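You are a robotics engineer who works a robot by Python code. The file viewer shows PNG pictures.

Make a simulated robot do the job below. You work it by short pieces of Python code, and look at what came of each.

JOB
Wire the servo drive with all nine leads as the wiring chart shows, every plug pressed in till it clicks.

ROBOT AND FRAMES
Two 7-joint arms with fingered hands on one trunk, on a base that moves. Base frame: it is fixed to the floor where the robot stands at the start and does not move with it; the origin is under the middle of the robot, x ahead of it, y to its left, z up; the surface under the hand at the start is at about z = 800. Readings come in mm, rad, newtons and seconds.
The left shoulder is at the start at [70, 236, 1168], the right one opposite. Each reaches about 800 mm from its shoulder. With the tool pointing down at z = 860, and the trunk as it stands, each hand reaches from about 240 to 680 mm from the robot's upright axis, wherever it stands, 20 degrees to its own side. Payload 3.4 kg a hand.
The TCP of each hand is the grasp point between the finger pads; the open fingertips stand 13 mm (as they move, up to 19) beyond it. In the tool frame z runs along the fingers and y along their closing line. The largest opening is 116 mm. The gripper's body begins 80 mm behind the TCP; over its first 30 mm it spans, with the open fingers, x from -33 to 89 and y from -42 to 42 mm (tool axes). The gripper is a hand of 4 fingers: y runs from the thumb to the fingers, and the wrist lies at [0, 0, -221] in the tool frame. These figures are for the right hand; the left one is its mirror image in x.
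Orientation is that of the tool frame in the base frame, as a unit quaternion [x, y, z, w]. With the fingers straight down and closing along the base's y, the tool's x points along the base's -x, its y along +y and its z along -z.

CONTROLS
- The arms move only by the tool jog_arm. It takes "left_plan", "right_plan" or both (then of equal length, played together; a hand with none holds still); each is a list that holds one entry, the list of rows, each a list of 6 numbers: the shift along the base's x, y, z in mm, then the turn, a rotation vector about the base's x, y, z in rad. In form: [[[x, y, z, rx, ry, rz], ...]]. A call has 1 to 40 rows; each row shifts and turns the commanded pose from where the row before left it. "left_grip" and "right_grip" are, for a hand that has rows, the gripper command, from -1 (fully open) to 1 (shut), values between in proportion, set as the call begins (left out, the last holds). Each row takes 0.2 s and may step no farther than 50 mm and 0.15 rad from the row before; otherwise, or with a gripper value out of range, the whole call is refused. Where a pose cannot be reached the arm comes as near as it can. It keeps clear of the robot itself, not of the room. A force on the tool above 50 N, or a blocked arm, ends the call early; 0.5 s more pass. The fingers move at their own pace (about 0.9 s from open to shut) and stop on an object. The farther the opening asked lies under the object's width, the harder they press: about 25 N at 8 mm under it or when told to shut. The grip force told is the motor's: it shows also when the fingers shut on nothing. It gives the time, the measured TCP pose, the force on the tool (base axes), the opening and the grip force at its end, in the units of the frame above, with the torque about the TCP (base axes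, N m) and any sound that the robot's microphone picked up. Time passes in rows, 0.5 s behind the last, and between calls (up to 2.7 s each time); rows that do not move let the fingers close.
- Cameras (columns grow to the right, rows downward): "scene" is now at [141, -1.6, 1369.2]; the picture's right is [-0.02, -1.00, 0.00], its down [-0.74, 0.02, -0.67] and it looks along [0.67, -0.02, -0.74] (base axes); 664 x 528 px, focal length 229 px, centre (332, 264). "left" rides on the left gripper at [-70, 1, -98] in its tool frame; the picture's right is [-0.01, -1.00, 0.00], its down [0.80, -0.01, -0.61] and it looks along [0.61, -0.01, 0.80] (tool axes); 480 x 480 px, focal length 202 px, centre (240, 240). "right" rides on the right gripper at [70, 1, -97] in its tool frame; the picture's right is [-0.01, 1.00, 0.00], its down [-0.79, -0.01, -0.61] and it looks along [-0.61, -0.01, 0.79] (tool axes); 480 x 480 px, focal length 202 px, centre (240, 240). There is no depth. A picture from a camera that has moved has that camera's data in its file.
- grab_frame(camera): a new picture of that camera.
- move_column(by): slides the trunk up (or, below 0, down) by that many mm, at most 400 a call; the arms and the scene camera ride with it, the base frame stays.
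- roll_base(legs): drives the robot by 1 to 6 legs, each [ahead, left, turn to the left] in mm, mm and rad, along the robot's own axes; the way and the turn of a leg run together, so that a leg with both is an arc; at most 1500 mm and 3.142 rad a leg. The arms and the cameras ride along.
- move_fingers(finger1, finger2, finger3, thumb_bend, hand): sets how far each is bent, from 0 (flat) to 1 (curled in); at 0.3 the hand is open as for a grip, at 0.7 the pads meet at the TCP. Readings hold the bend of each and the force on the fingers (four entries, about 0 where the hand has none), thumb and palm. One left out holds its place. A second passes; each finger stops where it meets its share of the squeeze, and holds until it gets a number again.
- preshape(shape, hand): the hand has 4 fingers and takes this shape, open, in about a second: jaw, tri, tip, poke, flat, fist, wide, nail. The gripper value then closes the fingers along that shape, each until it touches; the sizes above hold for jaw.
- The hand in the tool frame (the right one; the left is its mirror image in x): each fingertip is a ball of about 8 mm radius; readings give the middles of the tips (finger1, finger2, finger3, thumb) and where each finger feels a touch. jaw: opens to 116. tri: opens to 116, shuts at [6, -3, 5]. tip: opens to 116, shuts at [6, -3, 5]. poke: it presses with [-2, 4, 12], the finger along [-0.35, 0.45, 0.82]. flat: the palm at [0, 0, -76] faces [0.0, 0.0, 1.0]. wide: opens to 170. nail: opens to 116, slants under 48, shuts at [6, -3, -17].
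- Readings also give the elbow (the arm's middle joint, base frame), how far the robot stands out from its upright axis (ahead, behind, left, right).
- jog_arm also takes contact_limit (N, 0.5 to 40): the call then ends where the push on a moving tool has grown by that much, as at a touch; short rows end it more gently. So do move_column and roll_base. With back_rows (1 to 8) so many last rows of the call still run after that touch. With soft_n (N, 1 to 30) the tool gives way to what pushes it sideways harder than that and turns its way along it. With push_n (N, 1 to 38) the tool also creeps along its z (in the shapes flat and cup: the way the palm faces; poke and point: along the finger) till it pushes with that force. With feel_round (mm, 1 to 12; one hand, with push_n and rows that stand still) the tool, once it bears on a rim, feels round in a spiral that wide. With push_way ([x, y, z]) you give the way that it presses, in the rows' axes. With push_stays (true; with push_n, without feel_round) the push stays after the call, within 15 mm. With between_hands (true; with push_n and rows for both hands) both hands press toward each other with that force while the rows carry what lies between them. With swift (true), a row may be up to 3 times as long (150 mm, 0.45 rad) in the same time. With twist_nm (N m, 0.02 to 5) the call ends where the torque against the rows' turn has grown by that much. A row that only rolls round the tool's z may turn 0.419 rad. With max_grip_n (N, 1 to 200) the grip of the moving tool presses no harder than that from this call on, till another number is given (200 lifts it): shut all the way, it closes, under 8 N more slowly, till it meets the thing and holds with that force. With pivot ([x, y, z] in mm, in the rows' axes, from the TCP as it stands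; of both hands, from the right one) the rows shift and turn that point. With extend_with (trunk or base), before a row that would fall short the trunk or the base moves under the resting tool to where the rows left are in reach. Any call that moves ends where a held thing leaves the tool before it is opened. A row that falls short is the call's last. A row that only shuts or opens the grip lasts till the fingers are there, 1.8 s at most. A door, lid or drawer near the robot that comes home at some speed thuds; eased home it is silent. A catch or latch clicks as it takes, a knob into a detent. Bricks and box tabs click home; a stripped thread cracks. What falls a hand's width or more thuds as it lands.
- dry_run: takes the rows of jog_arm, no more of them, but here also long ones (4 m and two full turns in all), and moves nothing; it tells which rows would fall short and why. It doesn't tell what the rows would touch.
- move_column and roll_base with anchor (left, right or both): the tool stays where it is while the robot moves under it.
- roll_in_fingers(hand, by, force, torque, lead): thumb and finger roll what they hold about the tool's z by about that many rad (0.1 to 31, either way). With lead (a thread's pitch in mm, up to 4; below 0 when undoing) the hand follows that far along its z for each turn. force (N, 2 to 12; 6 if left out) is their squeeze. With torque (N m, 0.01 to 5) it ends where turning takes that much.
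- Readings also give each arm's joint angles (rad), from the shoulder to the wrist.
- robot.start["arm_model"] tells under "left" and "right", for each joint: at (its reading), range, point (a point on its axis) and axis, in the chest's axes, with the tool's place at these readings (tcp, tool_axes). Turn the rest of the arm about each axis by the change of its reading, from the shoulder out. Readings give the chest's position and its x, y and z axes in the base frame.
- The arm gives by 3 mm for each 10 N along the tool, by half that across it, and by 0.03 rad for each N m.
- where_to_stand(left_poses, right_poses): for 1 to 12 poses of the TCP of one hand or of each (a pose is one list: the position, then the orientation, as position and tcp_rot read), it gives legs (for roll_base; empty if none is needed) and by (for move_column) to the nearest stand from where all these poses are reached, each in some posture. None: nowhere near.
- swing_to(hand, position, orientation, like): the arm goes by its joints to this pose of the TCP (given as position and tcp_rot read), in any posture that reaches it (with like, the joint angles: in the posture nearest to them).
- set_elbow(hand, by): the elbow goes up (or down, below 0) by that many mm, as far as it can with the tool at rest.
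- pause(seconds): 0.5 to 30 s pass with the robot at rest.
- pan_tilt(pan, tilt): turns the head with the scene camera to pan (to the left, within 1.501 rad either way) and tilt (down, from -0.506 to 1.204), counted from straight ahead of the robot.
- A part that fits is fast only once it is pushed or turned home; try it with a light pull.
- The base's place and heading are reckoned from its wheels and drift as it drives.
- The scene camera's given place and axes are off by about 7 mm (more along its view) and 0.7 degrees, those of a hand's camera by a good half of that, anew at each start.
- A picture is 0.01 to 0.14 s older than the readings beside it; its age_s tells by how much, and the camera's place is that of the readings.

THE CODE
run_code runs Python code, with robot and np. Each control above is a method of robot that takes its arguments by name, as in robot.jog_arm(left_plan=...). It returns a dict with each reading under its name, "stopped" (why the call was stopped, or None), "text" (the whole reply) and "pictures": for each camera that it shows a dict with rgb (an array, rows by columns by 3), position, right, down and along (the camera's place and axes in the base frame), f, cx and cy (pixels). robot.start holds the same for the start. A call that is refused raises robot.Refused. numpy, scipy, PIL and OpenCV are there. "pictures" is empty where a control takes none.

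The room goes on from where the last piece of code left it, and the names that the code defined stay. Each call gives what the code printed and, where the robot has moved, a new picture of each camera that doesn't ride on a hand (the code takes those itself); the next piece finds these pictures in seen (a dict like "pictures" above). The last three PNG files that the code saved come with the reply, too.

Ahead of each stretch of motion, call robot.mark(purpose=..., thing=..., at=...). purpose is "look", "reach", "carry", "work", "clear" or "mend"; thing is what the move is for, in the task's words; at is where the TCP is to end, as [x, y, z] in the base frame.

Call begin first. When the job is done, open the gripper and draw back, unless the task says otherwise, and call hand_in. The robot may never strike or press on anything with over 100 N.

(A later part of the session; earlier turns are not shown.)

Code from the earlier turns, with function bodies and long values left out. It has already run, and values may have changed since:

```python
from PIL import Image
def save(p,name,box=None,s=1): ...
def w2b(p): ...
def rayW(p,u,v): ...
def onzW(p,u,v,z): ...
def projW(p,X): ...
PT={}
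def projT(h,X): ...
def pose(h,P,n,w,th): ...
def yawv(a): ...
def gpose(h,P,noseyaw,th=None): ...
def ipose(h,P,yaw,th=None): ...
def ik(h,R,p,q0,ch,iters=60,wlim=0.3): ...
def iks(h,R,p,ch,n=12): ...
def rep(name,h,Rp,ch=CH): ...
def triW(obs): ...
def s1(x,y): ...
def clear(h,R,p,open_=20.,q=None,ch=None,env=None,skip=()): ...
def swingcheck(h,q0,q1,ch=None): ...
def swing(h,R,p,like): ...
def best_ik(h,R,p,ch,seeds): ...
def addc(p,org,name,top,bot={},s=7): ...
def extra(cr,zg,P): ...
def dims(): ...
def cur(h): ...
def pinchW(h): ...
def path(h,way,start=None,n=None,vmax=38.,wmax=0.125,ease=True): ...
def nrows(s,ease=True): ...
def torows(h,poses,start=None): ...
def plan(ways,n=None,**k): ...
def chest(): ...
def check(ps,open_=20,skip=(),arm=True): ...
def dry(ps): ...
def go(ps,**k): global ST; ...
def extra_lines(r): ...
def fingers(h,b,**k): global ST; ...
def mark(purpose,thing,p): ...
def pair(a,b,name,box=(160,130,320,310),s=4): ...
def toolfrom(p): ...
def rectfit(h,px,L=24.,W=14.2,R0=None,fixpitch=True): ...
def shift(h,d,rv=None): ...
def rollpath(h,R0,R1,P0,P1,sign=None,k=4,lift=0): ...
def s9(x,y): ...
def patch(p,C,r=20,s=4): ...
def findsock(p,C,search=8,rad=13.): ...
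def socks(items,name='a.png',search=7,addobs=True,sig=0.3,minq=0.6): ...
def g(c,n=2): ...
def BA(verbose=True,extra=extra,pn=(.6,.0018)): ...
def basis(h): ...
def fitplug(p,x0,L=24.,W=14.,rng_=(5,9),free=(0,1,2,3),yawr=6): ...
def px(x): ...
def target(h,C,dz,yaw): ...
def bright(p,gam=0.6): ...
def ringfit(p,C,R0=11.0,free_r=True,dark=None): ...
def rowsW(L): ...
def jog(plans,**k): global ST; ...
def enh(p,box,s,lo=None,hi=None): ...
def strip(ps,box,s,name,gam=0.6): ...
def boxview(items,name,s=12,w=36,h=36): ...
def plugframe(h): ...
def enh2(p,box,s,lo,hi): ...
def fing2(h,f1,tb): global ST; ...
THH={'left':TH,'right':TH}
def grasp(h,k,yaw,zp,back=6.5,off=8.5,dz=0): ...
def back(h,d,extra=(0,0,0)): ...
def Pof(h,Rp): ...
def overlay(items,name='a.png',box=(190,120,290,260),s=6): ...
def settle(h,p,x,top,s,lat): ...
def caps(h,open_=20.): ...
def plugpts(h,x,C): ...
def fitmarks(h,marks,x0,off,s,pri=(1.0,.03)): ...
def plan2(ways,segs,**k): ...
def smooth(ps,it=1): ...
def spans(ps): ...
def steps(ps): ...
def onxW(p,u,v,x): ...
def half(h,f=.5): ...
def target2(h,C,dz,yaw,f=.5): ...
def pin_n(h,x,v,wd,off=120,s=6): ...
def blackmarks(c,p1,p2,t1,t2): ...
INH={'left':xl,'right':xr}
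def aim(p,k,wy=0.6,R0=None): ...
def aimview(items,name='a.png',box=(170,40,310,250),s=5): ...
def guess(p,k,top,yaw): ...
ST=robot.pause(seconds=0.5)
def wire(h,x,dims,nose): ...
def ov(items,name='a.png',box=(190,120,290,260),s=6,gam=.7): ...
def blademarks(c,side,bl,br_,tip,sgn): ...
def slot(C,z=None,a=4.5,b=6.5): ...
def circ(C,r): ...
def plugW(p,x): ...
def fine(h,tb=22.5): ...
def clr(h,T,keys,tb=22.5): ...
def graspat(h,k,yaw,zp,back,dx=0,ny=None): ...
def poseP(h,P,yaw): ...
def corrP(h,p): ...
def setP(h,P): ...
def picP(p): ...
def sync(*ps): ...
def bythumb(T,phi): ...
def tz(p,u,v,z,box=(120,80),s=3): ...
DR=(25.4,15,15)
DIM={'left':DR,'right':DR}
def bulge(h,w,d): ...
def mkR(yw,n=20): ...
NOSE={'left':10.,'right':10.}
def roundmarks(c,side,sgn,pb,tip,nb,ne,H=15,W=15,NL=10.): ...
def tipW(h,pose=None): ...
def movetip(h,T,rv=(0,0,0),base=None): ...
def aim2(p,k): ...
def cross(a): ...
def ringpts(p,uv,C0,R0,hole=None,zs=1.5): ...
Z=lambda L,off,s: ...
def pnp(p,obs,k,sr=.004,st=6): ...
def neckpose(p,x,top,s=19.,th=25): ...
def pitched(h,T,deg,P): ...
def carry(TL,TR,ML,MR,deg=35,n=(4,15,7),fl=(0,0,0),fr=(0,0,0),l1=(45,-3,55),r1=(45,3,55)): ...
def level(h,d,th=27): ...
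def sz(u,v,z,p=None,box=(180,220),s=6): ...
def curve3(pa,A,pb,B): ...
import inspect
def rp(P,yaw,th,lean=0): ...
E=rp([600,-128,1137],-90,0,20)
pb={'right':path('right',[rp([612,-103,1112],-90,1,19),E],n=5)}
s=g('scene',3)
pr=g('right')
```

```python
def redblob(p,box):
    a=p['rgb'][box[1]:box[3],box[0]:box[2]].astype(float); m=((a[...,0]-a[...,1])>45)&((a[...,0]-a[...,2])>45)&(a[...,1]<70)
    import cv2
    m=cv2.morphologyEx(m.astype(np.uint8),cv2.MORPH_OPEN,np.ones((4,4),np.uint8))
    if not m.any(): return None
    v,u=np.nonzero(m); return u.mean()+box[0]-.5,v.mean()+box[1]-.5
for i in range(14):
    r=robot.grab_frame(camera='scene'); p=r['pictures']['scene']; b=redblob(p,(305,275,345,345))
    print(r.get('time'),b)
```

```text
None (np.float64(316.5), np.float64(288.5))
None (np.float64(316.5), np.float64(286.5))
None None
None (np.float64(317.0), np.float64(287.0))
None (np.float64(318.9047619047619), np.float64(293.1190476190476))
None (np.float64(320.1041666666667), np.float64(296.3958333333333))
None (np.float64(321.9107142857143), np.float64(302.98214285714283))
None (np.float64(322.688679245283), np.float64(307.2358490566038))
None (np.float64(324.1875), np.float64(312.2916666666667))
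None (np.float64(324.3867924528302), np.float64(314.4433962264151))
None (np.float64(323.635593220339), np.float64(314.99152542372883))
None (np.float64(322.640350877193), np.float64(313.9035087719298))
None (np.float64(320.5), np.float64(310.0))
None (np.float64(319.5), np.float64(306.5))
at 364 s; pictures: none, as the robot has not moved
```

```python
def track(n=16):
    out=[]
    for i in range(n):
        a=g('scene',1); b=g('right',1)
        A=redblob(a,(305,275,345,345)); B=redblob(b,(258,130,330,195))
        if A and B: out.append(triW([(a,*A),(b,*B)])); 
        print(A and np.round(A,1),B and np.round(B,1),out[-1] if A and B else None)
    return np.array(out)
o=track(10)
```

```text
[316. 302.] [268.4 165.9] [648.8 -66.5 847.3]
[316.7 293.2] [261.5 161.5] [660.3 -74.7 872.2]
[319.6 289.9] [262.8 158.3] [652.7 -85.9 898.6]
[322.9 294.6] [275.7 156.1] [628.9 -95.3 910.7]
[324.3 302.9] [289.1 156.5] [608.6 -96.8 901.6]
[322.5 311.1] [294.  161.4] [600.4 -87.2 875. ]
[319.  311.5] [288.1 165.4] [610.6 -75.2 856.6]
[316.  305.5] [276.9 166.6] [632.4 -67.7 852.4]
[315.7 297.5] [264.7 164.9] [655.2 -68.3 859.2]
[318.6 291.4] [262.5 159.4] [655.3 -81.9 887.8]
at 369 s; pictures: none, as the robot has not moved
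```

```python
print(triW([(g('scene',1),320,300.5),(g('right',1),278,161.3)]))
h='left'
T=ipose(h,[560,-76,940],2,np.radians(25))
a1=shift(h,[22,-25,12])
w=bulge(h,rollpath(h,a1[0],T[0],Pof(h,a1),Pof(h,T),k=6),(45,15,25))
ps=smooth({h:path(h,[a1]+w,n=17,ease=True)})
check(ps,30); steps(ps) if False else None
print([Pof(h,p).round().tolist() for p in ps[h]])
dry(ps)
```

```text
[627.6 -83.5 884.5]
left 19 rows; clearance (61.5, 'drive', 'spare', 3) margin 0.11 err 0.0 [0.59, 0.41, -1.5, 2.11, -0.52, -1.68, -0.1]
[[424.0, 324.0, 902.0], [434.0, 312.0, 908.0], [451.0, 293.0, 916.0], [468.0, 271.0, 923.0], [484.0, 248.0, 929.0], [500.0, 225.0, 936.0], [514.0, 201.0, 941.0], [527.0, 177.0, 945.0], [538.0, 152.0, 949.0], [547.0, 126.0, 951.0], [553.0, 100.0, 952.0], [558.0, 73.0, 952.0], [561.0, 46.0, 952.0], [562.0, 18.0, 950.0], [563.0, -11.0, 947.0], [562.0, -38.0, 945.0], [561.0, -60.0, 942.0], [560.0, -73.0, 940.0], [560.0, -76.0, 940.0]]
every row is in reach
left fingertips at the last pose, as now bent (base frame): [[789.0, -52.0, 940.0], [786.0, -51.0, 984.0], [791.0, -10.0, 984.0], [795.0, -10.0, 940.0]]
at 372 s; pictures: scene
```

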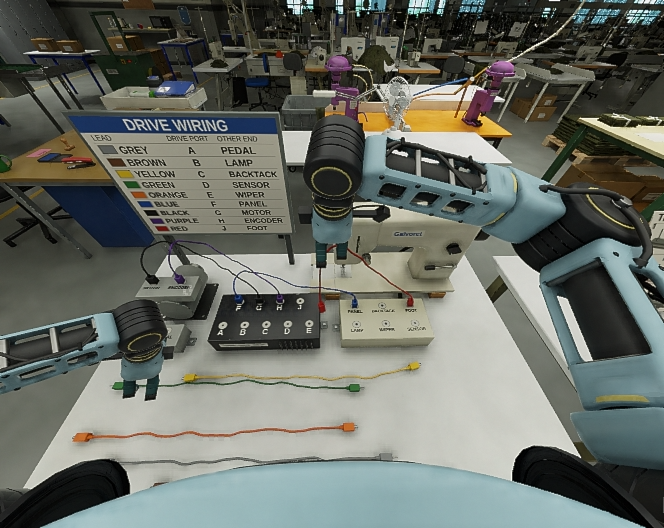

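```python
T=ipose(h,[565,-80,922],2,np.radians(25))
w=bulge(h,rollpath(h,a1[0],T[0],Pof(h,a1),Pof(h,T),k=6),(45,15,32))
ps=smooth({h:path(h,[a1]+w,n=17,ease=True)})
check(ps,30); steps(ps)
mark('mend','red lead: take the hanging plug with the left hand',T[1])
go(ps)
L=[g('left',1) for i in range(8)]
im=np.concatenate([np.concatenate([q['rgb'][100:340,160:320] for q in L[:4]],1),np.concatenate([q['rgb'][100:340,160:320] for q in L[4:]],1)],0)
Image.fromarray(im).resize((1280,960),Image.LANCZOS).save('a.png')
```

```text
left 19 rows; clearance (44.0, 'drive', 'tip', 18) margin 0.14 err 0.0 [0.58, 0.4, -1.51, 2.04, -0.53, -1.63, -0.07]
left 19 max step 30.3 turn 0.134
left pinch [563.6 -80.1 919.8] err [-1.3 -0.1 -2.3] [ 0.1  0.3 -0.1] F [-0.1 -0.8  0.5] q [1.03, 0.34, -1.9, 2.05, -0.2, -1.78, 0.29]
at 378 s; pictures: scene, a.png
```

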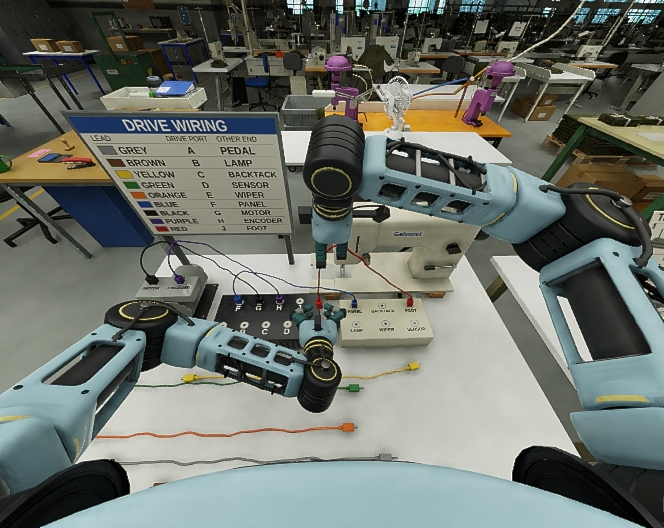

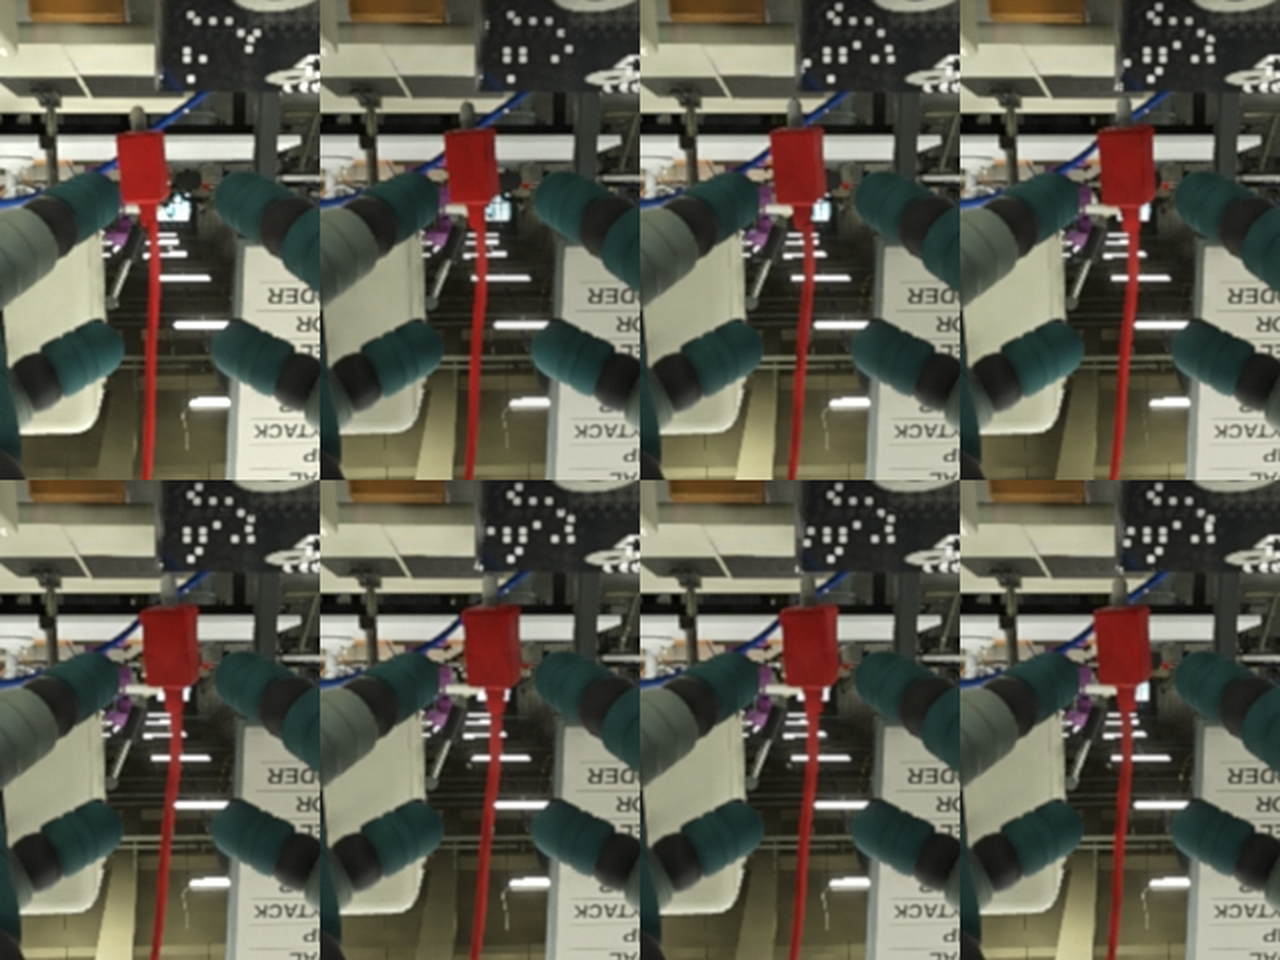

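```python
def redbody(p,box=(205,150,285,215)):
    a=p['rgb'][box[1]:box[3],box[0]:box[2]].astype(float); m=((a[...,0]-a[...,1])>50)&((a[...,0]-a[...,2])>50)&(a[...,1]<75)
    import cv2
    m=cv2.morphologyEx(m.astype(np.uint8),cv2.MORPH_OPEN,np.ones((11,11),np.uint8))
    if not m.any(): return None
    v,u=np.nonzero(m); return np.array([u.mean()+box[0],v.mean()+box[1],m.sum(),v.min()+box[1],v.max()+box[1]])
A=[];B=[]
for i in range(16):
    a=g('scene',1); A.append(redblob(a,(305,285,335,320)))
for i in range(16):
    b=g('left',1); B.append(redbody(b))
print(np.round([x for x in A if x],1).T); print(np.round([x for x in B if x is not None],1).T)
```

```text
[[319.9 321.  322.1 322.7 320.2 319.  318.  317.6 317.2 317.6 318.2 319.2 319.9 320.4 321.4 322.1]
 [303.8 302.3 299.9 298.9 297.5 299.  300.9 302.2 303.4 304.4 305.4 305.4 304.4 303.3 301.8 300.5]]
[[226.9 227.5 228.9 232.  235.5 237.8 240.8 242.1 242.6 242.2 239.8 237.7 235.1 232.9 229.6 227. ]
 [183.2 184.2 184.7 185.5 185.4 185.3 185.  184.8 184.3 183.4 182.9 182.5 182.3 182.2 182.  182.2]
 [764.  726.  710.  675.  692.  682.  737.  770.  814.  873.  931.  965.  989.  983.  930.  804. ]
 [166.  168.  168.  170.  170.  170.  169.  168.  167.  166.  165.  164.  164.  163.  164.  164. ]
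 [201.  201.  201.  201.  201.  201.  201.  201.  201.  201.  201.  202.  201.  202.  201.  201. ]]
at 383 s; pictures: none, as the robot has not moved
```

```python
pl=g('left',1); s=g('scene',1); pr=g('right',1)
C=triW([(s,319.9,301.6),(pl,234.8,184)]); print(C, picP(pl), pinchW('left'))
print(triW([(s,319.9,301.6),(pl,234.8,184),(pr,278,161.3)]))
o,d=rayW(pl,234.8,201.3); print(o,o+d*(C[0]-7-o[0])/d[0])
print(projW(pl,picP(pl)),projW(s,PT['E']),projW(s,PT['J']), projW(s,pinchW('left')))
save(s,'a.png',(290,280,350,340),14)
```

```text
[610.1 -84.1 909.8] [565.6 -80.3 921. ] [563.6 -80.1 919.8]
[617.3 -86.9 906.1]
[450.6 -86.7 919.8] [603.1 -85.5 922.6]
[244.6 199.6] [308.8 323.9] [299.7 301.4] [318.6 314.5]
at 386 s; pictures: a.png
```

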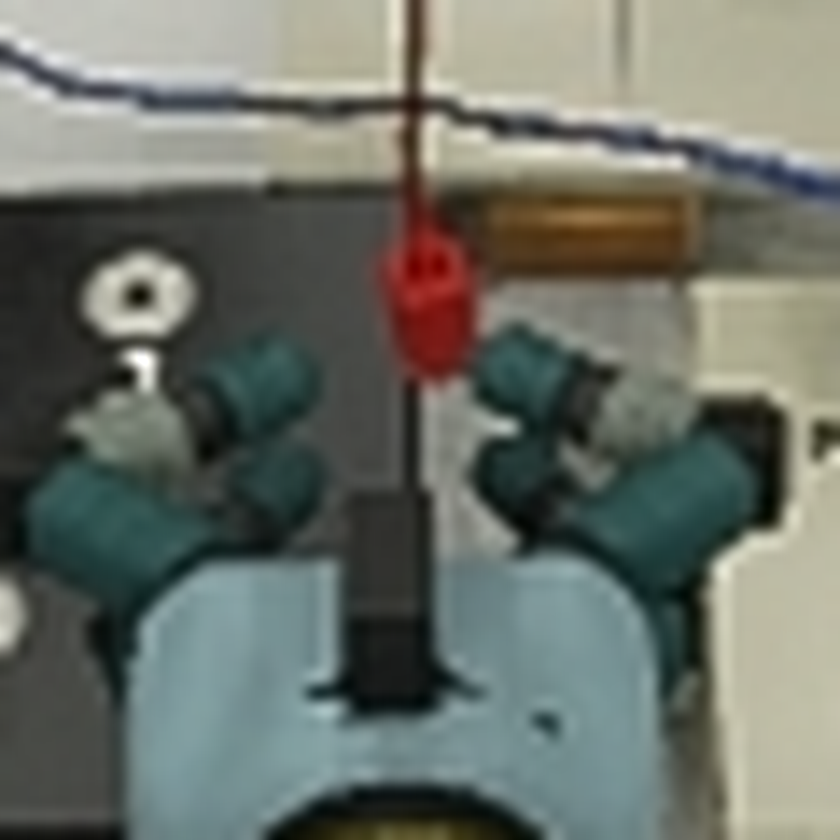

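```python
sync(pl)
T=ipose('left',[608.5,-84.5,931.5],2,np.radians(25))
ps={'left':path('left',[T],n=4)}
mark('mend','red lead: take the hanging plug by its neck',T[1])
go(ps)
A=[];B=[]
for i in range(16):
    a=g('scene',1); A.append(redblob(a,(305,285,335,320)))
L=[g('left',1) for i in range(16)]
B=[redbody(b,(205,120,285,215)) for b in L]
print(np.round([x for x in A if x],1).T); print(np.round([x for x in B if x is not None],1).T)
save(L[-1],'a.png',(160,100,330,340),4); save(a,'b.png',(290,270,350,330),14); print(picP(L[-1]))
```

```text
left pinch [607.6 -85.5 933.1] err [-1.  -1.   1.6] [ 0.1 -0.1  0.2] F [-0.1  0.1  0.2] q [1.07, 0.34, -1.82, 1.96, -0.14, -1.68, 0.25]
[]
[[ 246.5  245.8  244.9  243.2  240.9  239.1  237.8  237.1  237.3  238.   240.3  241.1  243.3  245.7  246.5  246.8]
 [ 159.1  158.8  160.3  158.2  157.9  156.   154.2  152.6  151.7  151.4  151.6  152.2  152.6  155.   156.4  158. ]
 [1564.  1501.  1534.  1610.  1736.  1834.  1949.  2049.  2184.  2203.  2241.  2077.  2073.  2046.  1901.  1770. ]
 [ 133.   133.   134.   131.   129.   127.   124.   122.   120.   120.   120.   120.   122.   124.   126.   129. ]
 [ 191.   188.   194.   192.   194.   194.   193.   192.   193.   194.   194.   193.   193.   196.   196.   196. ]]
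[609.7 -83.9 933.9]
at 390 s; pictures: scene, a.png, b.png
```

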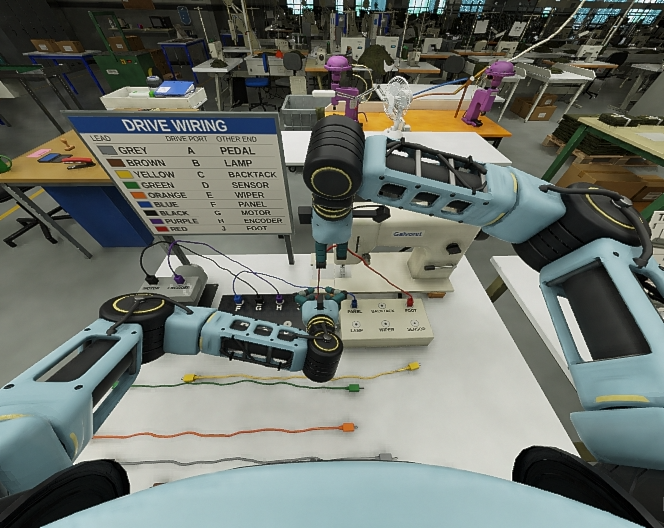

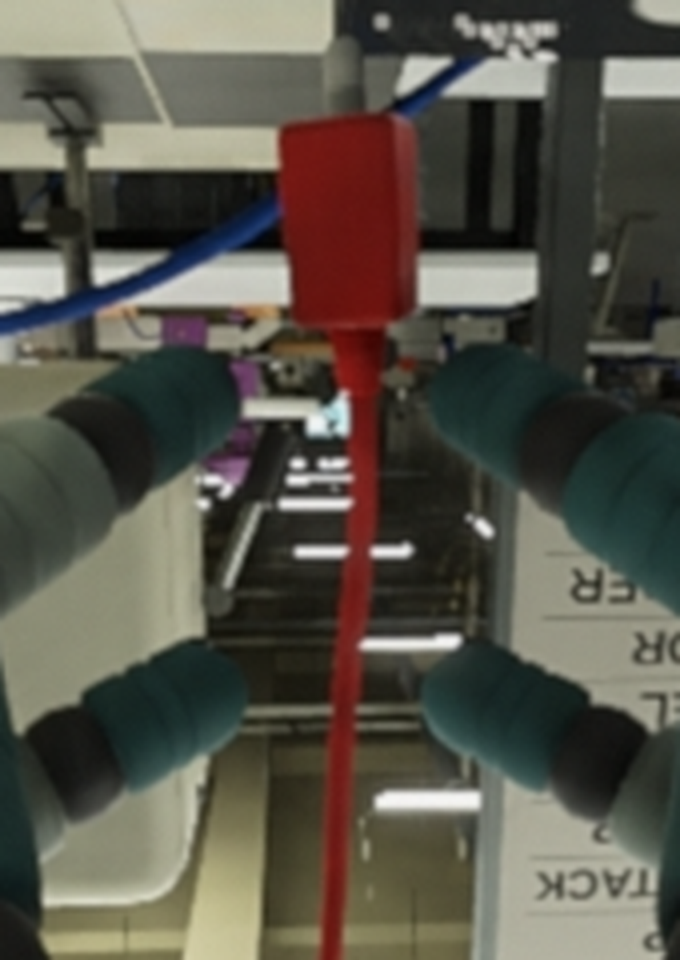

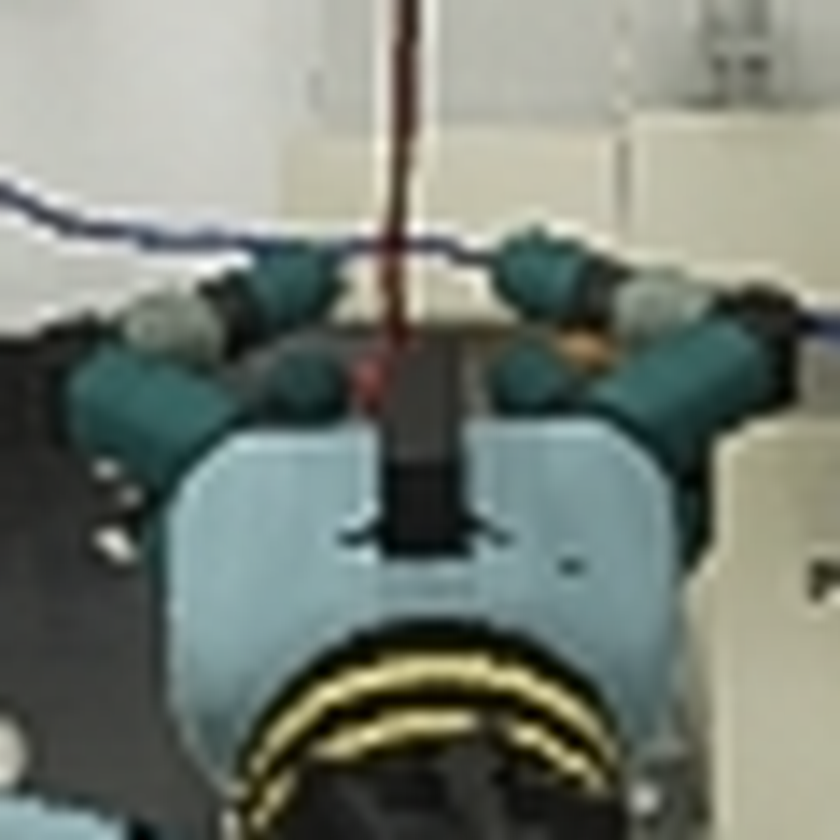

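```python
def hang(p):
    a=p['rgb'].astype(float); r=np.clip((a[...,0]-np.maximum(a[...,1],a[...,2]))/(a[...,0]+8)/.55,0,1)
    r[:, :205]=0; r[:,290:]=0
    w=r.sum(1); rows=np.arange(100,200); big=rows[w[rows]>18]; v0,v1=big.min(),big.max(); W=np.median(w[big])
    def cross(v,dv,lev):
        while w[v]>lev: v+=dv
        return v-dv*(lev-w[v])/(w[v-dv]-w[v]+1e-9)
    vt=cross(v0+4,-1,W*.5); vb=cross(v1-4,1,(W+12)*.5)
    uc=(r[big]*np.arange(480)).sum()/r[big].sum()
    o,d0=rayW(p,uc,vt); _,d1=rayW(p,uc,vb); t0=d0[2]/np.hypot(*d0[:2]); t1=d1[2]/np.hypot(*d1[:2]); D=25.4/(t1-t0)
    e=d0[:2]/np.hypot(*d0[:2]); c=o[:2]+e*(D+8.3)
    return np.array([c[0],c[1],o[2]+D*t1,W*D/202,vt,vb])
L=[g('left',1) for i in range(17)]
H=np.array([hang(p) for p in L]); print(H.round(1).T); print(H.mean(0),picP(L[-1]))
```

```text
[[603.4 606.4 608.1 606.4 611.1 602.3 607.3 598.4 599.3 593.5 593.9 594.  595.4 596.5 597.7 600.7 608.8]
 [-85.1 -86.2 -87.4 -88.1 -88.5 -88.8 -88.  -87.7 -86.8 -85.7 -84.9 -83.9 -83.5 -83.6 -84.  -84.9 -85.7]
 [927.4 926.9 926.3 926.5 924.4 926.6 924.3 926.6 926.  927.6 927.5 927.8 927.9 927.9 928.  927.7 925.8]
 [ 16.2  16.9  17.   17.1  18.   16.8  18.2  17.   17.5  16.2  16.6  16.7  16.6  16.4  16.4  16.4  17.5]
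 [128.7 129.5 129.3 128.6 127.  125.8 124.  122.8 122.1 121.4 121.6 122.4 123.7 124.8 125.9 127.5 128.6]
 [186.6 185.7 184.6 184.9 181.2 184.6 180.4 184.3 183.1 186.  185.9 186.6 186.8 187.1 187.3 186.9 183.7]]
[601.4 -86.1 926.8  16.9 125.5 185. ] [609.7 -83.9 933.9]
at 395 s; pictures: none, as the robot has not moved
```

```python
p=L[-1]
for vt in (121.4,125.5,129.5):
  for vb in (181,182):
    o,d0=rayW(p,242,vt); _,d1=rayW(p,242,vb); t0=d0[2]/np.hypot(*d0[:2]); t1=d1[2]/np.hypot(*d1[:2]); D=25.4/(t1-t0)
    print(vt,vb,'front x %.1f centre %.1f shoulder z %.1f'%(o[0]+D,o[0]+D+8.3,o[2]+D*t1), 'by z897.2: centre %.1f'%(o[0]+(897.2-o[2])/t0+8.3))
print(DR,DIM,NOSE)
Lm=dict(L[-1]); 
tl=[q['rgb'][110:215,215:275] for q in (L[1],L[5],L[9],L[13])]
Image.fromarray(np.concatenate(tl,1)).resize((240*5,105*5),Image.LANCZOS).save('a.png')
```

```text
121.4 181 front x 593.6 centre 601.9 shoulder z 925.0 by z897.2: centre 609.2
121.4 182 front x 591.8 centre 600.1 shoulder z 925.5 by z897.2: centre 609.2
125.5 181 front x 600.4 centre 608.7 shoulder z 924.5 by z897.2: centre 615.0
125.5 182 front x 598.5 centre 606.8 shoulder z 925.1 by z897.2: centre 615.0
129.5 181 front x 608.2 centre 616.5 shoulder z 924.0 by z897.2: centre 621.3
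129.5 182 front x 605.9 centre 614.2 shoulder z 924.7 by z897.2: centre 621.3
(25.4, 15, 15) {'left': (25.4, 15, 15), 'right': (25.4, 15, 15)} {'left': 10.0, 'right': 10.0}
at 395 s; pictures: a.png
```

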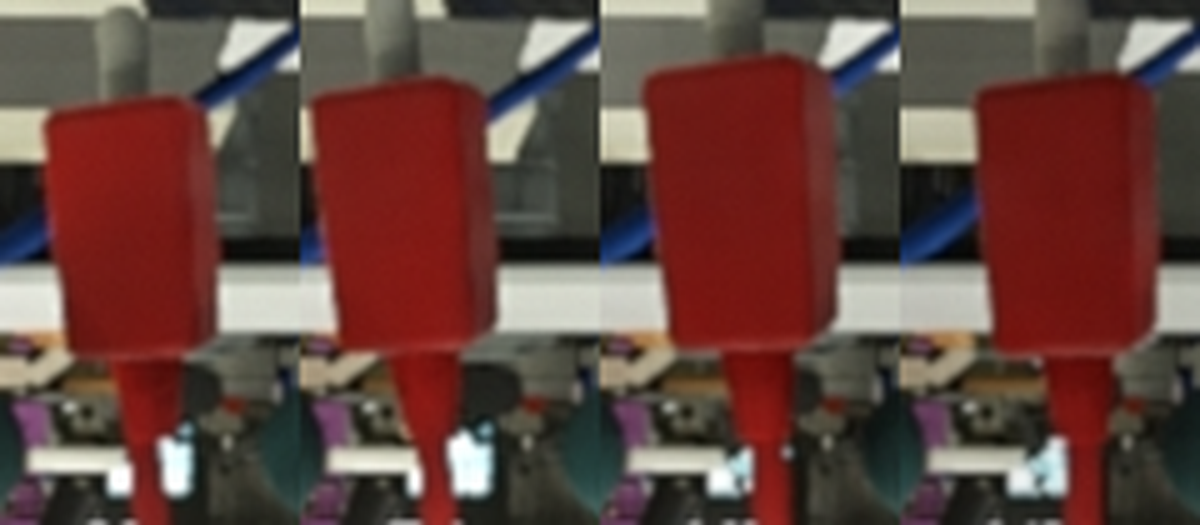

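```python
jog({'left':[[-0.5,-0.8,-2.2,0,0,0]]})
ST=robot.pause(seconds=10)
L=[g('left',1) for i in range(17)]
H=np.array([hang(p) for p in L]); print(H.round(1).T[[1,4,5]]); print(picP(L[-1]))
tl=[q['rgb'][110:225,205:285] for q in (L[1],L[5],L[9],L[13])]
Image.fromarray(np.concatenate(tl,1)).resize((320*4,115*4),Image.LANCZOS).save('a.png')
```

```text
left pinch [607.3 -83.6 931.9] F [ 0.5 -0.3  1.1] mean [0. 0. 0.] M [-0.01, 0.03, -0.02] fing 0.0 0.1
[[-86.3 -85.9 -85.9 -86.  -85.9 -85.9 -85.9 -85.9 -85.9 -85.9 -85.9 -85.9 -85.9 -85.9 -85.9 -85.9 -85.9]
 [130.6 130.6 130.6 130.6 130.6 130.6 130.6 130.6 130.6 130.6 130.6 130.6 130.6 130.6 130.6 130.6 130.6]
 [190.1 185.7 185.7 186.  185.7 186.  186.  186.  186.  186.  185.8 185.9 185.3 185.9 185.7 185.6 185.7]]
[608.1 -84.5 931.2]
at 408 s; pictures: scene, a.png
```

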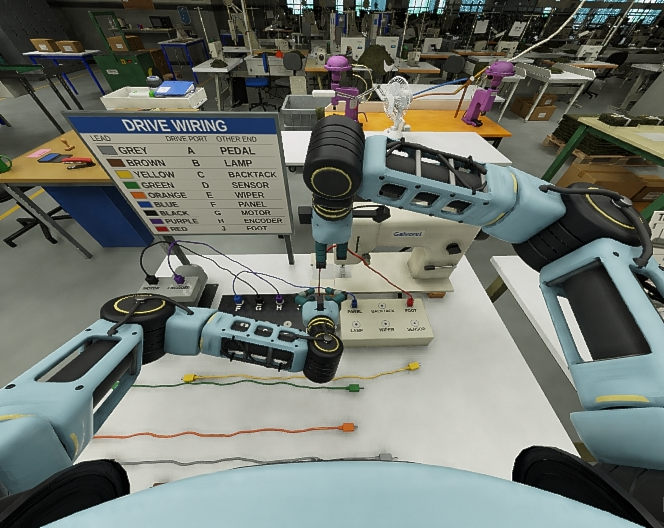

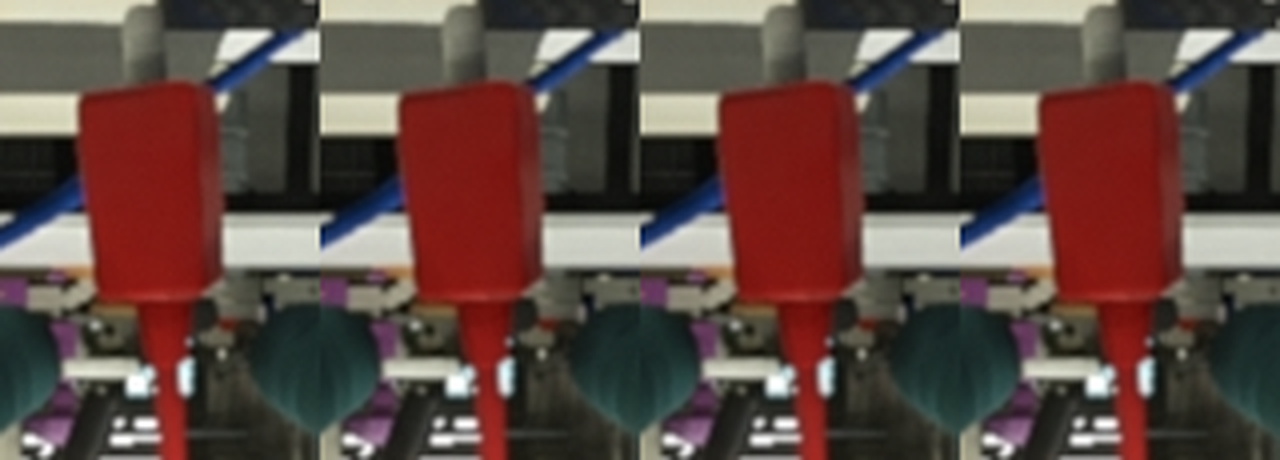

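```python
fing2('left',0.71,0.70)
pl=g('left',1); pl=g('left',3); s=g('scene',3)
print(ST.get('left_touch'), picP(pl))
save(pl,'a.png',(170,90,320,320),4.5); save(s,'b.png',(290,260,350,320),14)
```

```text
left bend [0.71, 0.66, 0.66, 0.7] forces [0.1, 0.1, 0.0, 0.1, 0.0, 0.0] tips [-18.2, 7.2, 4.7] [-18.6, -8.7, 5.1] F [ 0.1 -0.2  0.1]
None [608.1 -84.5 931.2]
at 410 s; pictures: scene, a.png, b.png
```

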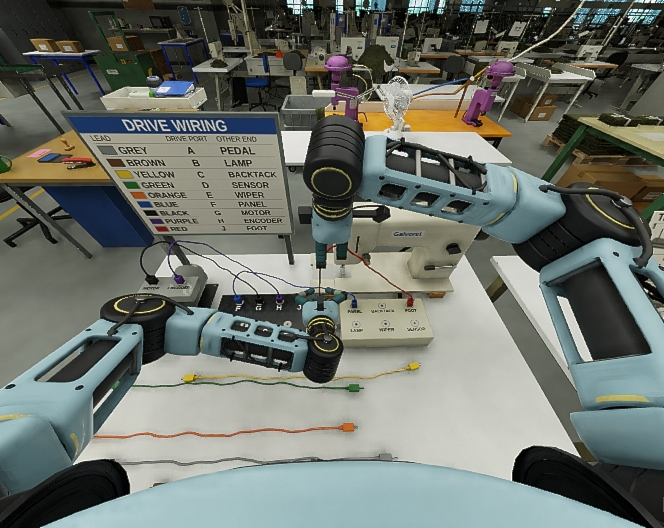

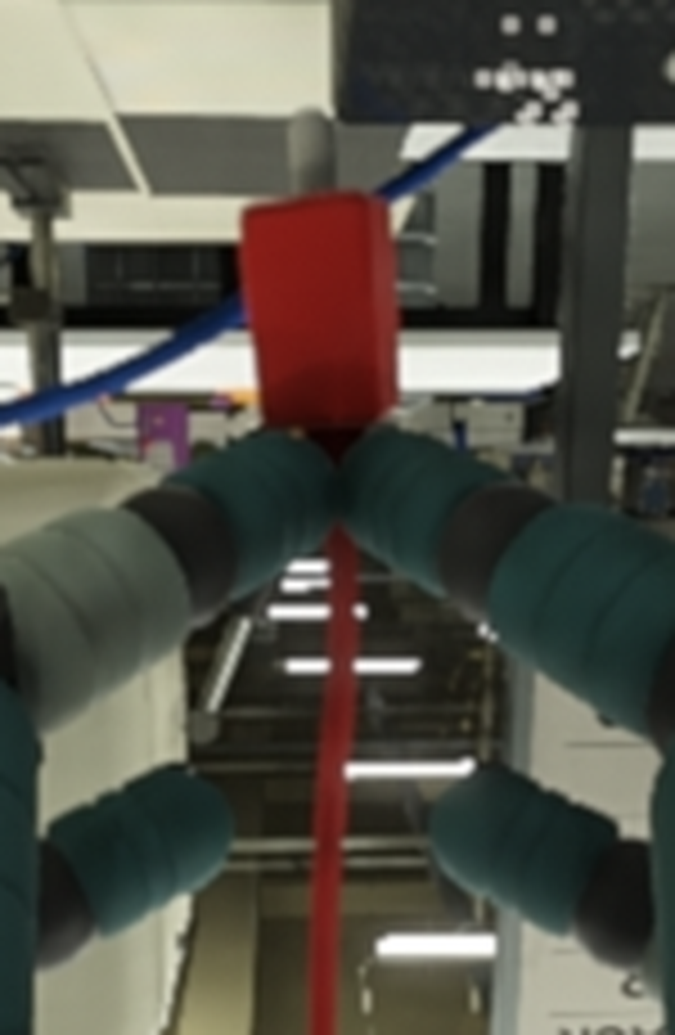

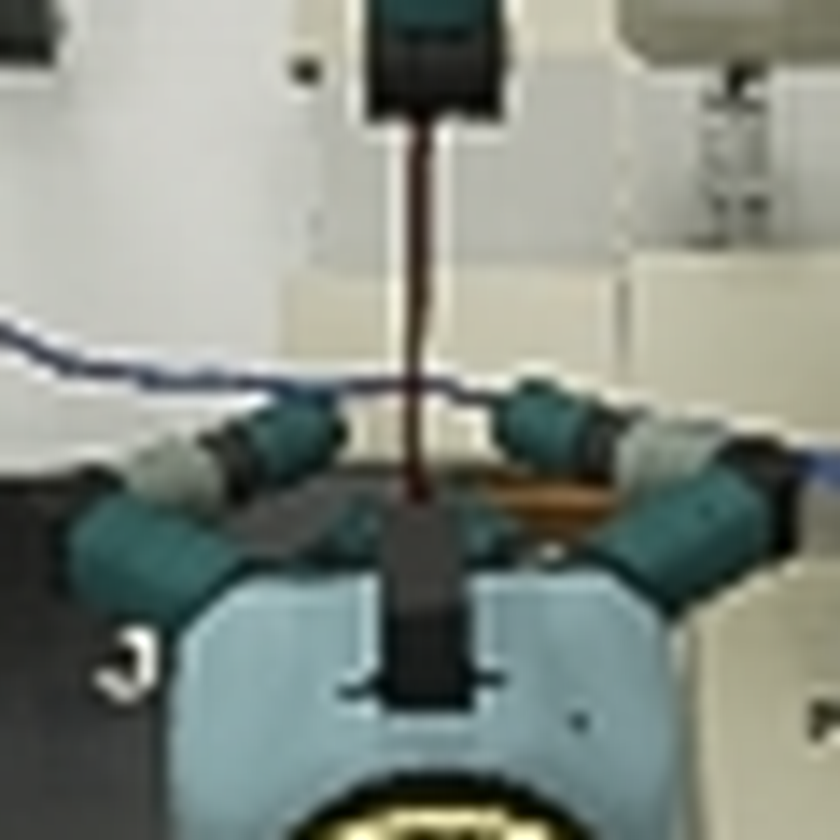

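```python
fingers('left',0.61)
jog({'left':[[2,-0.4,-6.5,0,0,0],[2,-0.4,-6.5,0,0,0]]})
L=[g('left',1) for i in range(17)]
print(np.round([redbody(b,(205,130,285,225)) for b in L],1).T[[0,2,3]]); print(picP(L[-1]))
tl=[q['rgb'][120:235,205:285] for q in (L[1],L[5],L[9],L[13])]
Image.fromarray(np.concatenate(tl,1)).resize((320*4,115*4),Image.LANCZOS).save('a.png')
```

```text
left bend [0.61, 0.66, 0.66, 0.61] forces [0.0, 0.0, 0.1, 0.0, 0.1, 0.0] tips [-19.2, 21.3, 4.6] [-19.1, -20.9, 4.4] open 27.1 grip 0.2
left pinch [612.6 -85.6 918.5] F [0.2 0.5 0.2] mean [0. 0. 0.] M [0.04, 0.01, 0.0] fing 0.0 0.0
[[ 242.5  239.4  237.3  235.3  234.4  235.1  237.5  239.5  242.8  246.   248.3  249.   248.6  245.8  242.8  239.6  237.8]
 [1572.  1649.  1723.  1623.  1633.  1667.  1605.  1524.  1492.  1472.  1608.  1567.  1650.  1628.  1552.  1555.  1557. ]
 [ 157.   156.   156.   155.   155.   156.   156.   157.   158.   159.   159.   159.   158.   158.   158.   157.   156. ]]
[612.  -84.2 918.8]
at 413 s; pictures: scene, a.png
```

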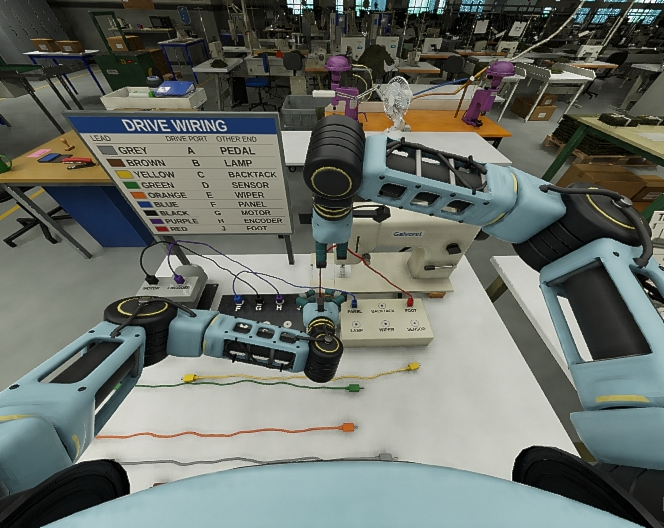

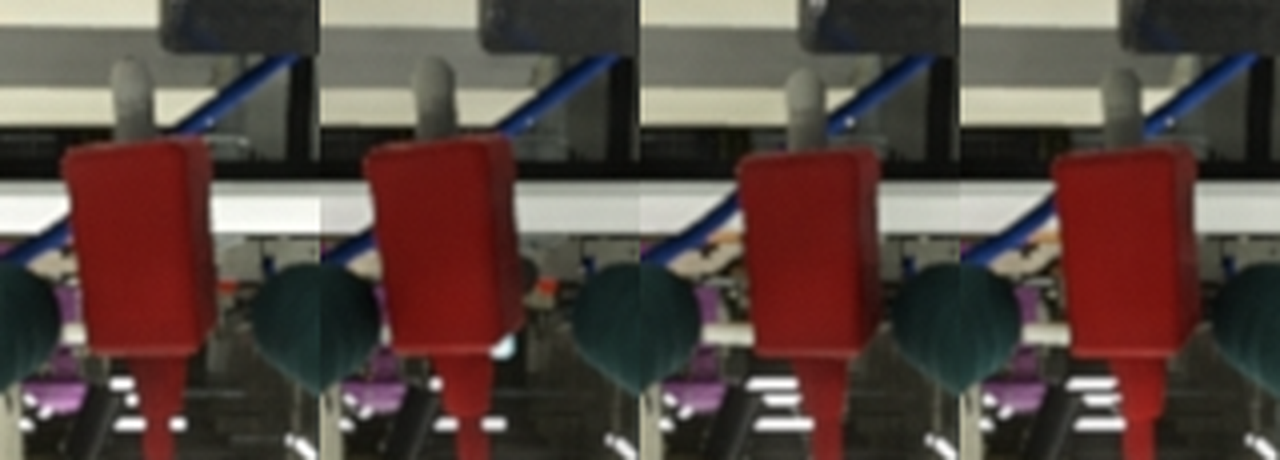

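```python
fing2('left',0.685,0.675)
pl=g('left',1); pl=g('left',3); s=g('scene',3)
print(ST.get('left_touch'), picP(pl))
save(bright(pl,.8),'a.png',(195,120,295,260),7); save(s,'b.png',(290,260,350,320),14)
```

```text
left bend [0.65, 0.66, 0.66, 0.68] forces [8.3, 0.1, 0.0, 0.0, 8.3, 0.0] tips [-18.8, 14.5, 7.1] [-17.9, -12.4, 5.0] F [0.1 0.1 0.1]
[[-19.2, 8.9, 6.4], None, None, [-17.7, -7.5, 6.5]] [612.  -84.2 918.8]
at 415 s; pictures: scene, a.png, b.png
```

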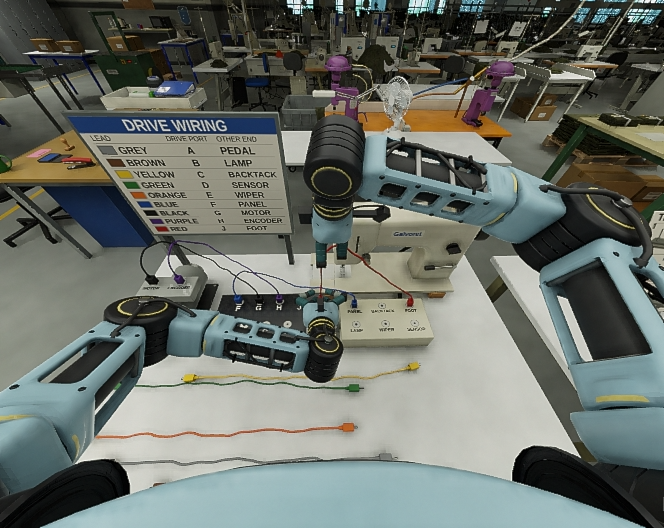

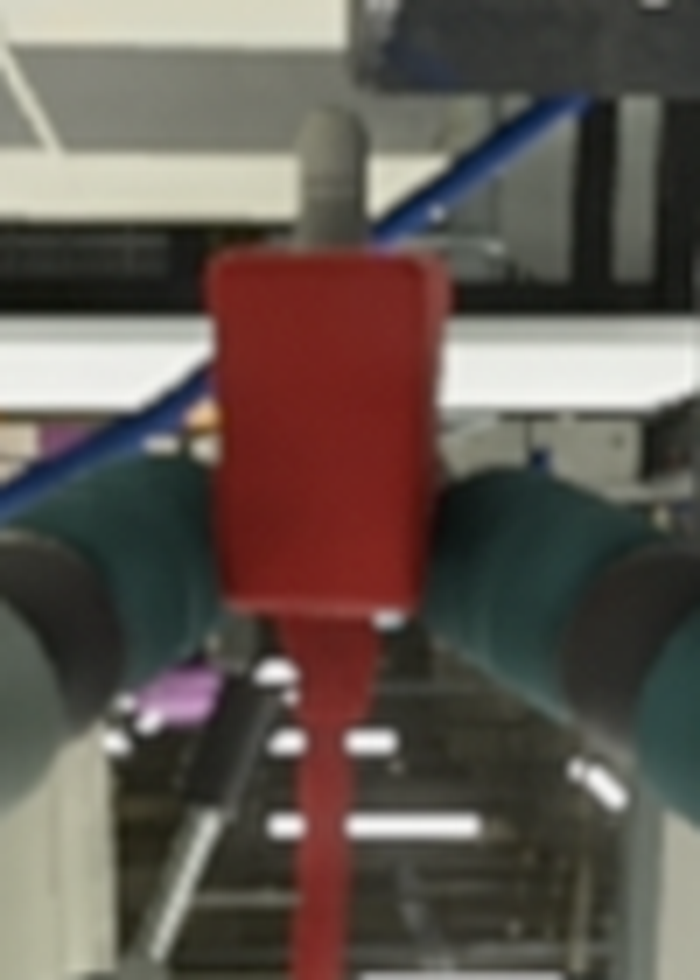

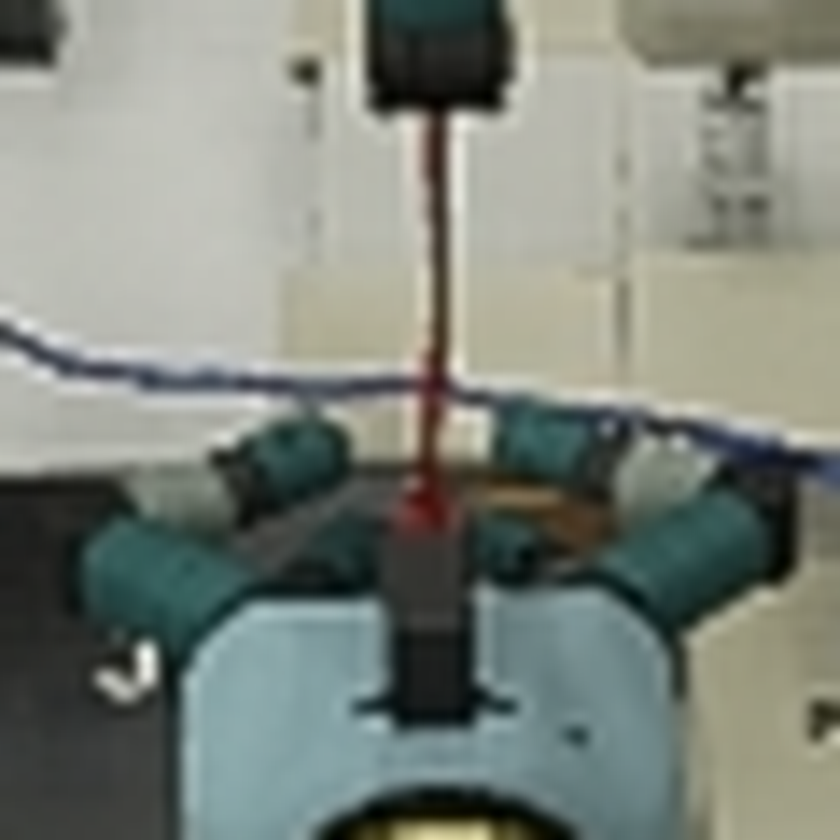

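```python
print(INH['left'],THH)
x0=np.array([8.2,0,7.5,0,0,0.])
print((projT('left',plugpts('left',x0,[(12.7,-7.5,0),(12.7,7.5,0),(-12.7,7.5,0),(-12.7,-7.5,0),(22.7,0,-7.5)]))-[195,120])*7)
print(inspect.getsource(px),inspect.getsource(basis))
```

```text
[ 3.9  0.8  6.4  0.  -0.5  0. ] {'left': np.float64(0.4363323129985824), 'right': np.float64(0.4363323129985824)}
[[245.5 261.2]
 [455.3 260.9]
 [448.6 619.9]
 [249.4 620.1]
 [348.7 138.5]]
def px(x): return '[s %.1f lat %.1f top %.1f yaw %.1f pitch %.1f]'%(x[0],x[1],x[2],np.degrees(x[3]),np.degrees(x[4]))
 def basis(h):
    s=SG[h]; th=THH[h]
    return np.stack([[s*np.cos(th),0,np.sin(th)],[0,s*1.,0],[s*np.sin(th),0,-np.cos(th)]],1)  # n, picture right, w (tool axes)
at 415 s; pictures: none, as the robot has not moved
```

```python
m=roundmarks([(206,250),(430,253),(416,609),(224,609)],447,1,333,(333,105),328,326)
x=fitmarks('left',m,np.array([8.2,-1,7.5,0,0,.1]),(195,120),7,pri=(2,.08))
ov([(pl,x,DR,10)],'a.png',box=(195,120,295,260),s=7)
INH['left']=x; sync(pl); print(tipW('left'),cur('left')[0]@plugframe('left')[0])
```

```text
left [s 8.6 lat -2.4 top 8.1 yaw 0.3 pitch -8.4] roll 10.1 res 1.4800000000000002
[608.1 -85.7 886.5] [[-0.1  0.2 -1. ]
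 [-0.  -1.  -0.2]
 [-1.  -0.   0.1]]
at 415 s; pictures: a.png
```

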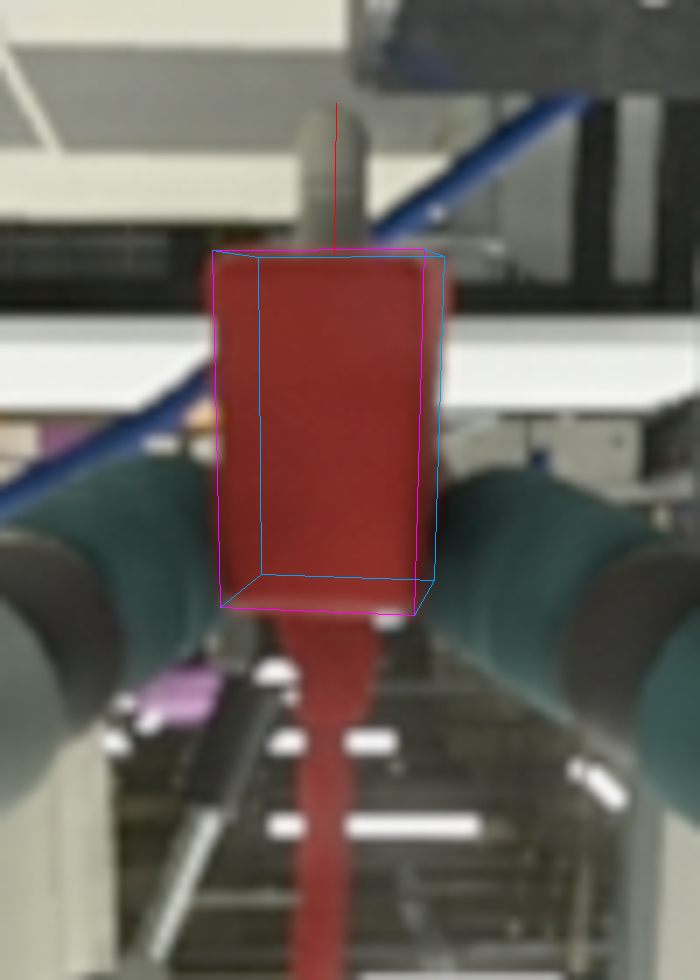

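```python
pl=g('left',6); pr=g('right',4)
a=pl['rgb'].astype(float); r=a[...,0]-.5*(a[...,1]+a[...,2])
np.set_printoptions(linewidth=220)
for v in range(158,210,5):
    print(v,np.round(a[v,221:232,0]).astype(int),np.round(a[v,250:264,0]).astype(int),np.round(a[v,221:232,1]).astype(int),np.round(a[v,250:264,1]).astype(int))
uv=projW(pr,pinchW('left')); print(uv)
save(bright(pr,.8),'b.png',(int(uv[0])-50,int(uv[1])-50,int(uv[0])+50,int(uv[1])+50),9)
save(bright(pl,.6),'a.png',(215,128,275,228),10)
```

```text
158 [15 17 24 54 86 91 89 89 89 89 88] [ 91  90  86  80  81  92 102 102  95  84  74  71  70  68] [15 14 11 22 34 26 19 18 18 18 18] [21 21 19 17 22 36 48 53 59 66 71 73 74 72]
163 [15 17 28 56 87 96 97 97 97 97 98] [ 98  98  97  95  91  95 107 109  98  59  23  15  13  14] [15 14 13 20 28 25 22 22 22 22 22] [24 24 24 23 22 28 42 49 48 27 10 12 14 15]
168 [171 173 181 180 129  83  87  95  97  97  97] [100  99  98  96  91  92  97  98 129 160 162 159 159 160] [175 177 184 174 105  34  22  23  23  22  22] [ 25  24  25  24  24  30  43  59 108 155 164 163 163 164]
173 [140  68  29  43  70  80  87  91  94  94  95] [ 97  96  94  90  84  81  80 106 172 224 230 226 226 226] [143  71  27  25  31  25  22  22  23  22  22] [ 21  21  20  20  19  25  38  81 162 223 232 228 228 228]
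178 [ 66 121 174 198 158 100  79  85  89  90  91] [ 96  96  94  88  78  73  74 100 139 149 145 144 143 143] [ 62 103 146 163 116  49  19  19  20  20  20] [ 19  18  18  17  16  22  37  79 133 150 148 147 147 145]
183 [ 52 102 160 171 144  97  72  80  84  86  86] [ 98  97  94  86  76  69  66  84 113 122 121 115 108 106] [ 50  99 153 162 124  63  21  18  17  18  18] [ 21  20  19  17  16  21  31  63 104 120 122 116 109 107]
188 [17 16 19 28 46 62 75 83 86 86 87] [98 96 91 84 72 61 53 49 43 38 41 33 19 14] [28 26 24 21 21 17 17 18 18 18 18] [20 19 17 16 14 15 18 26 32 35 42 36 23 19]
193 [14 13 14 20 36 54 66 74 78 80 80] [99 96 90 77 62 48 34 18  9  7  8  8  9 10] [24 22 19 16 16 15 13 15 16 16 16] [20 20 18 14 11 12 11  7  7  9 12 13 15 17]
198 [17 17 16 18 30 44 59 71 77 81 82] [104  99  90  76  61  43  23  11   9   9   9   9  11  13] [29 28 25 20 18 14 12 15 15 16 15] [22 21 19 15 12 11  9 10 13 15 15 16 18 22]
203 [20 24 23 22 27 36 46 62 75 83 89] [106 101  94  77  55  37  24  18  16  16  16  17  19  21] [32 36 34 30 26 19 11 13 15 18 19] [23 21 21 16 12 16 20 23 25 27 27 28 31 34]
208 [25 33 31 28 33 39 47 54 58 59 49] [164 142  94  48  34  31  29  27  28  29  28  25  28  31] [39 47 45 42 46 49 51 50 48 45 32] [154 133  82  34  26  32  37  38  40  41  41  39  43  46]
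[281.3 170.1]
at 415 s; pictures: b.png, a.png
```

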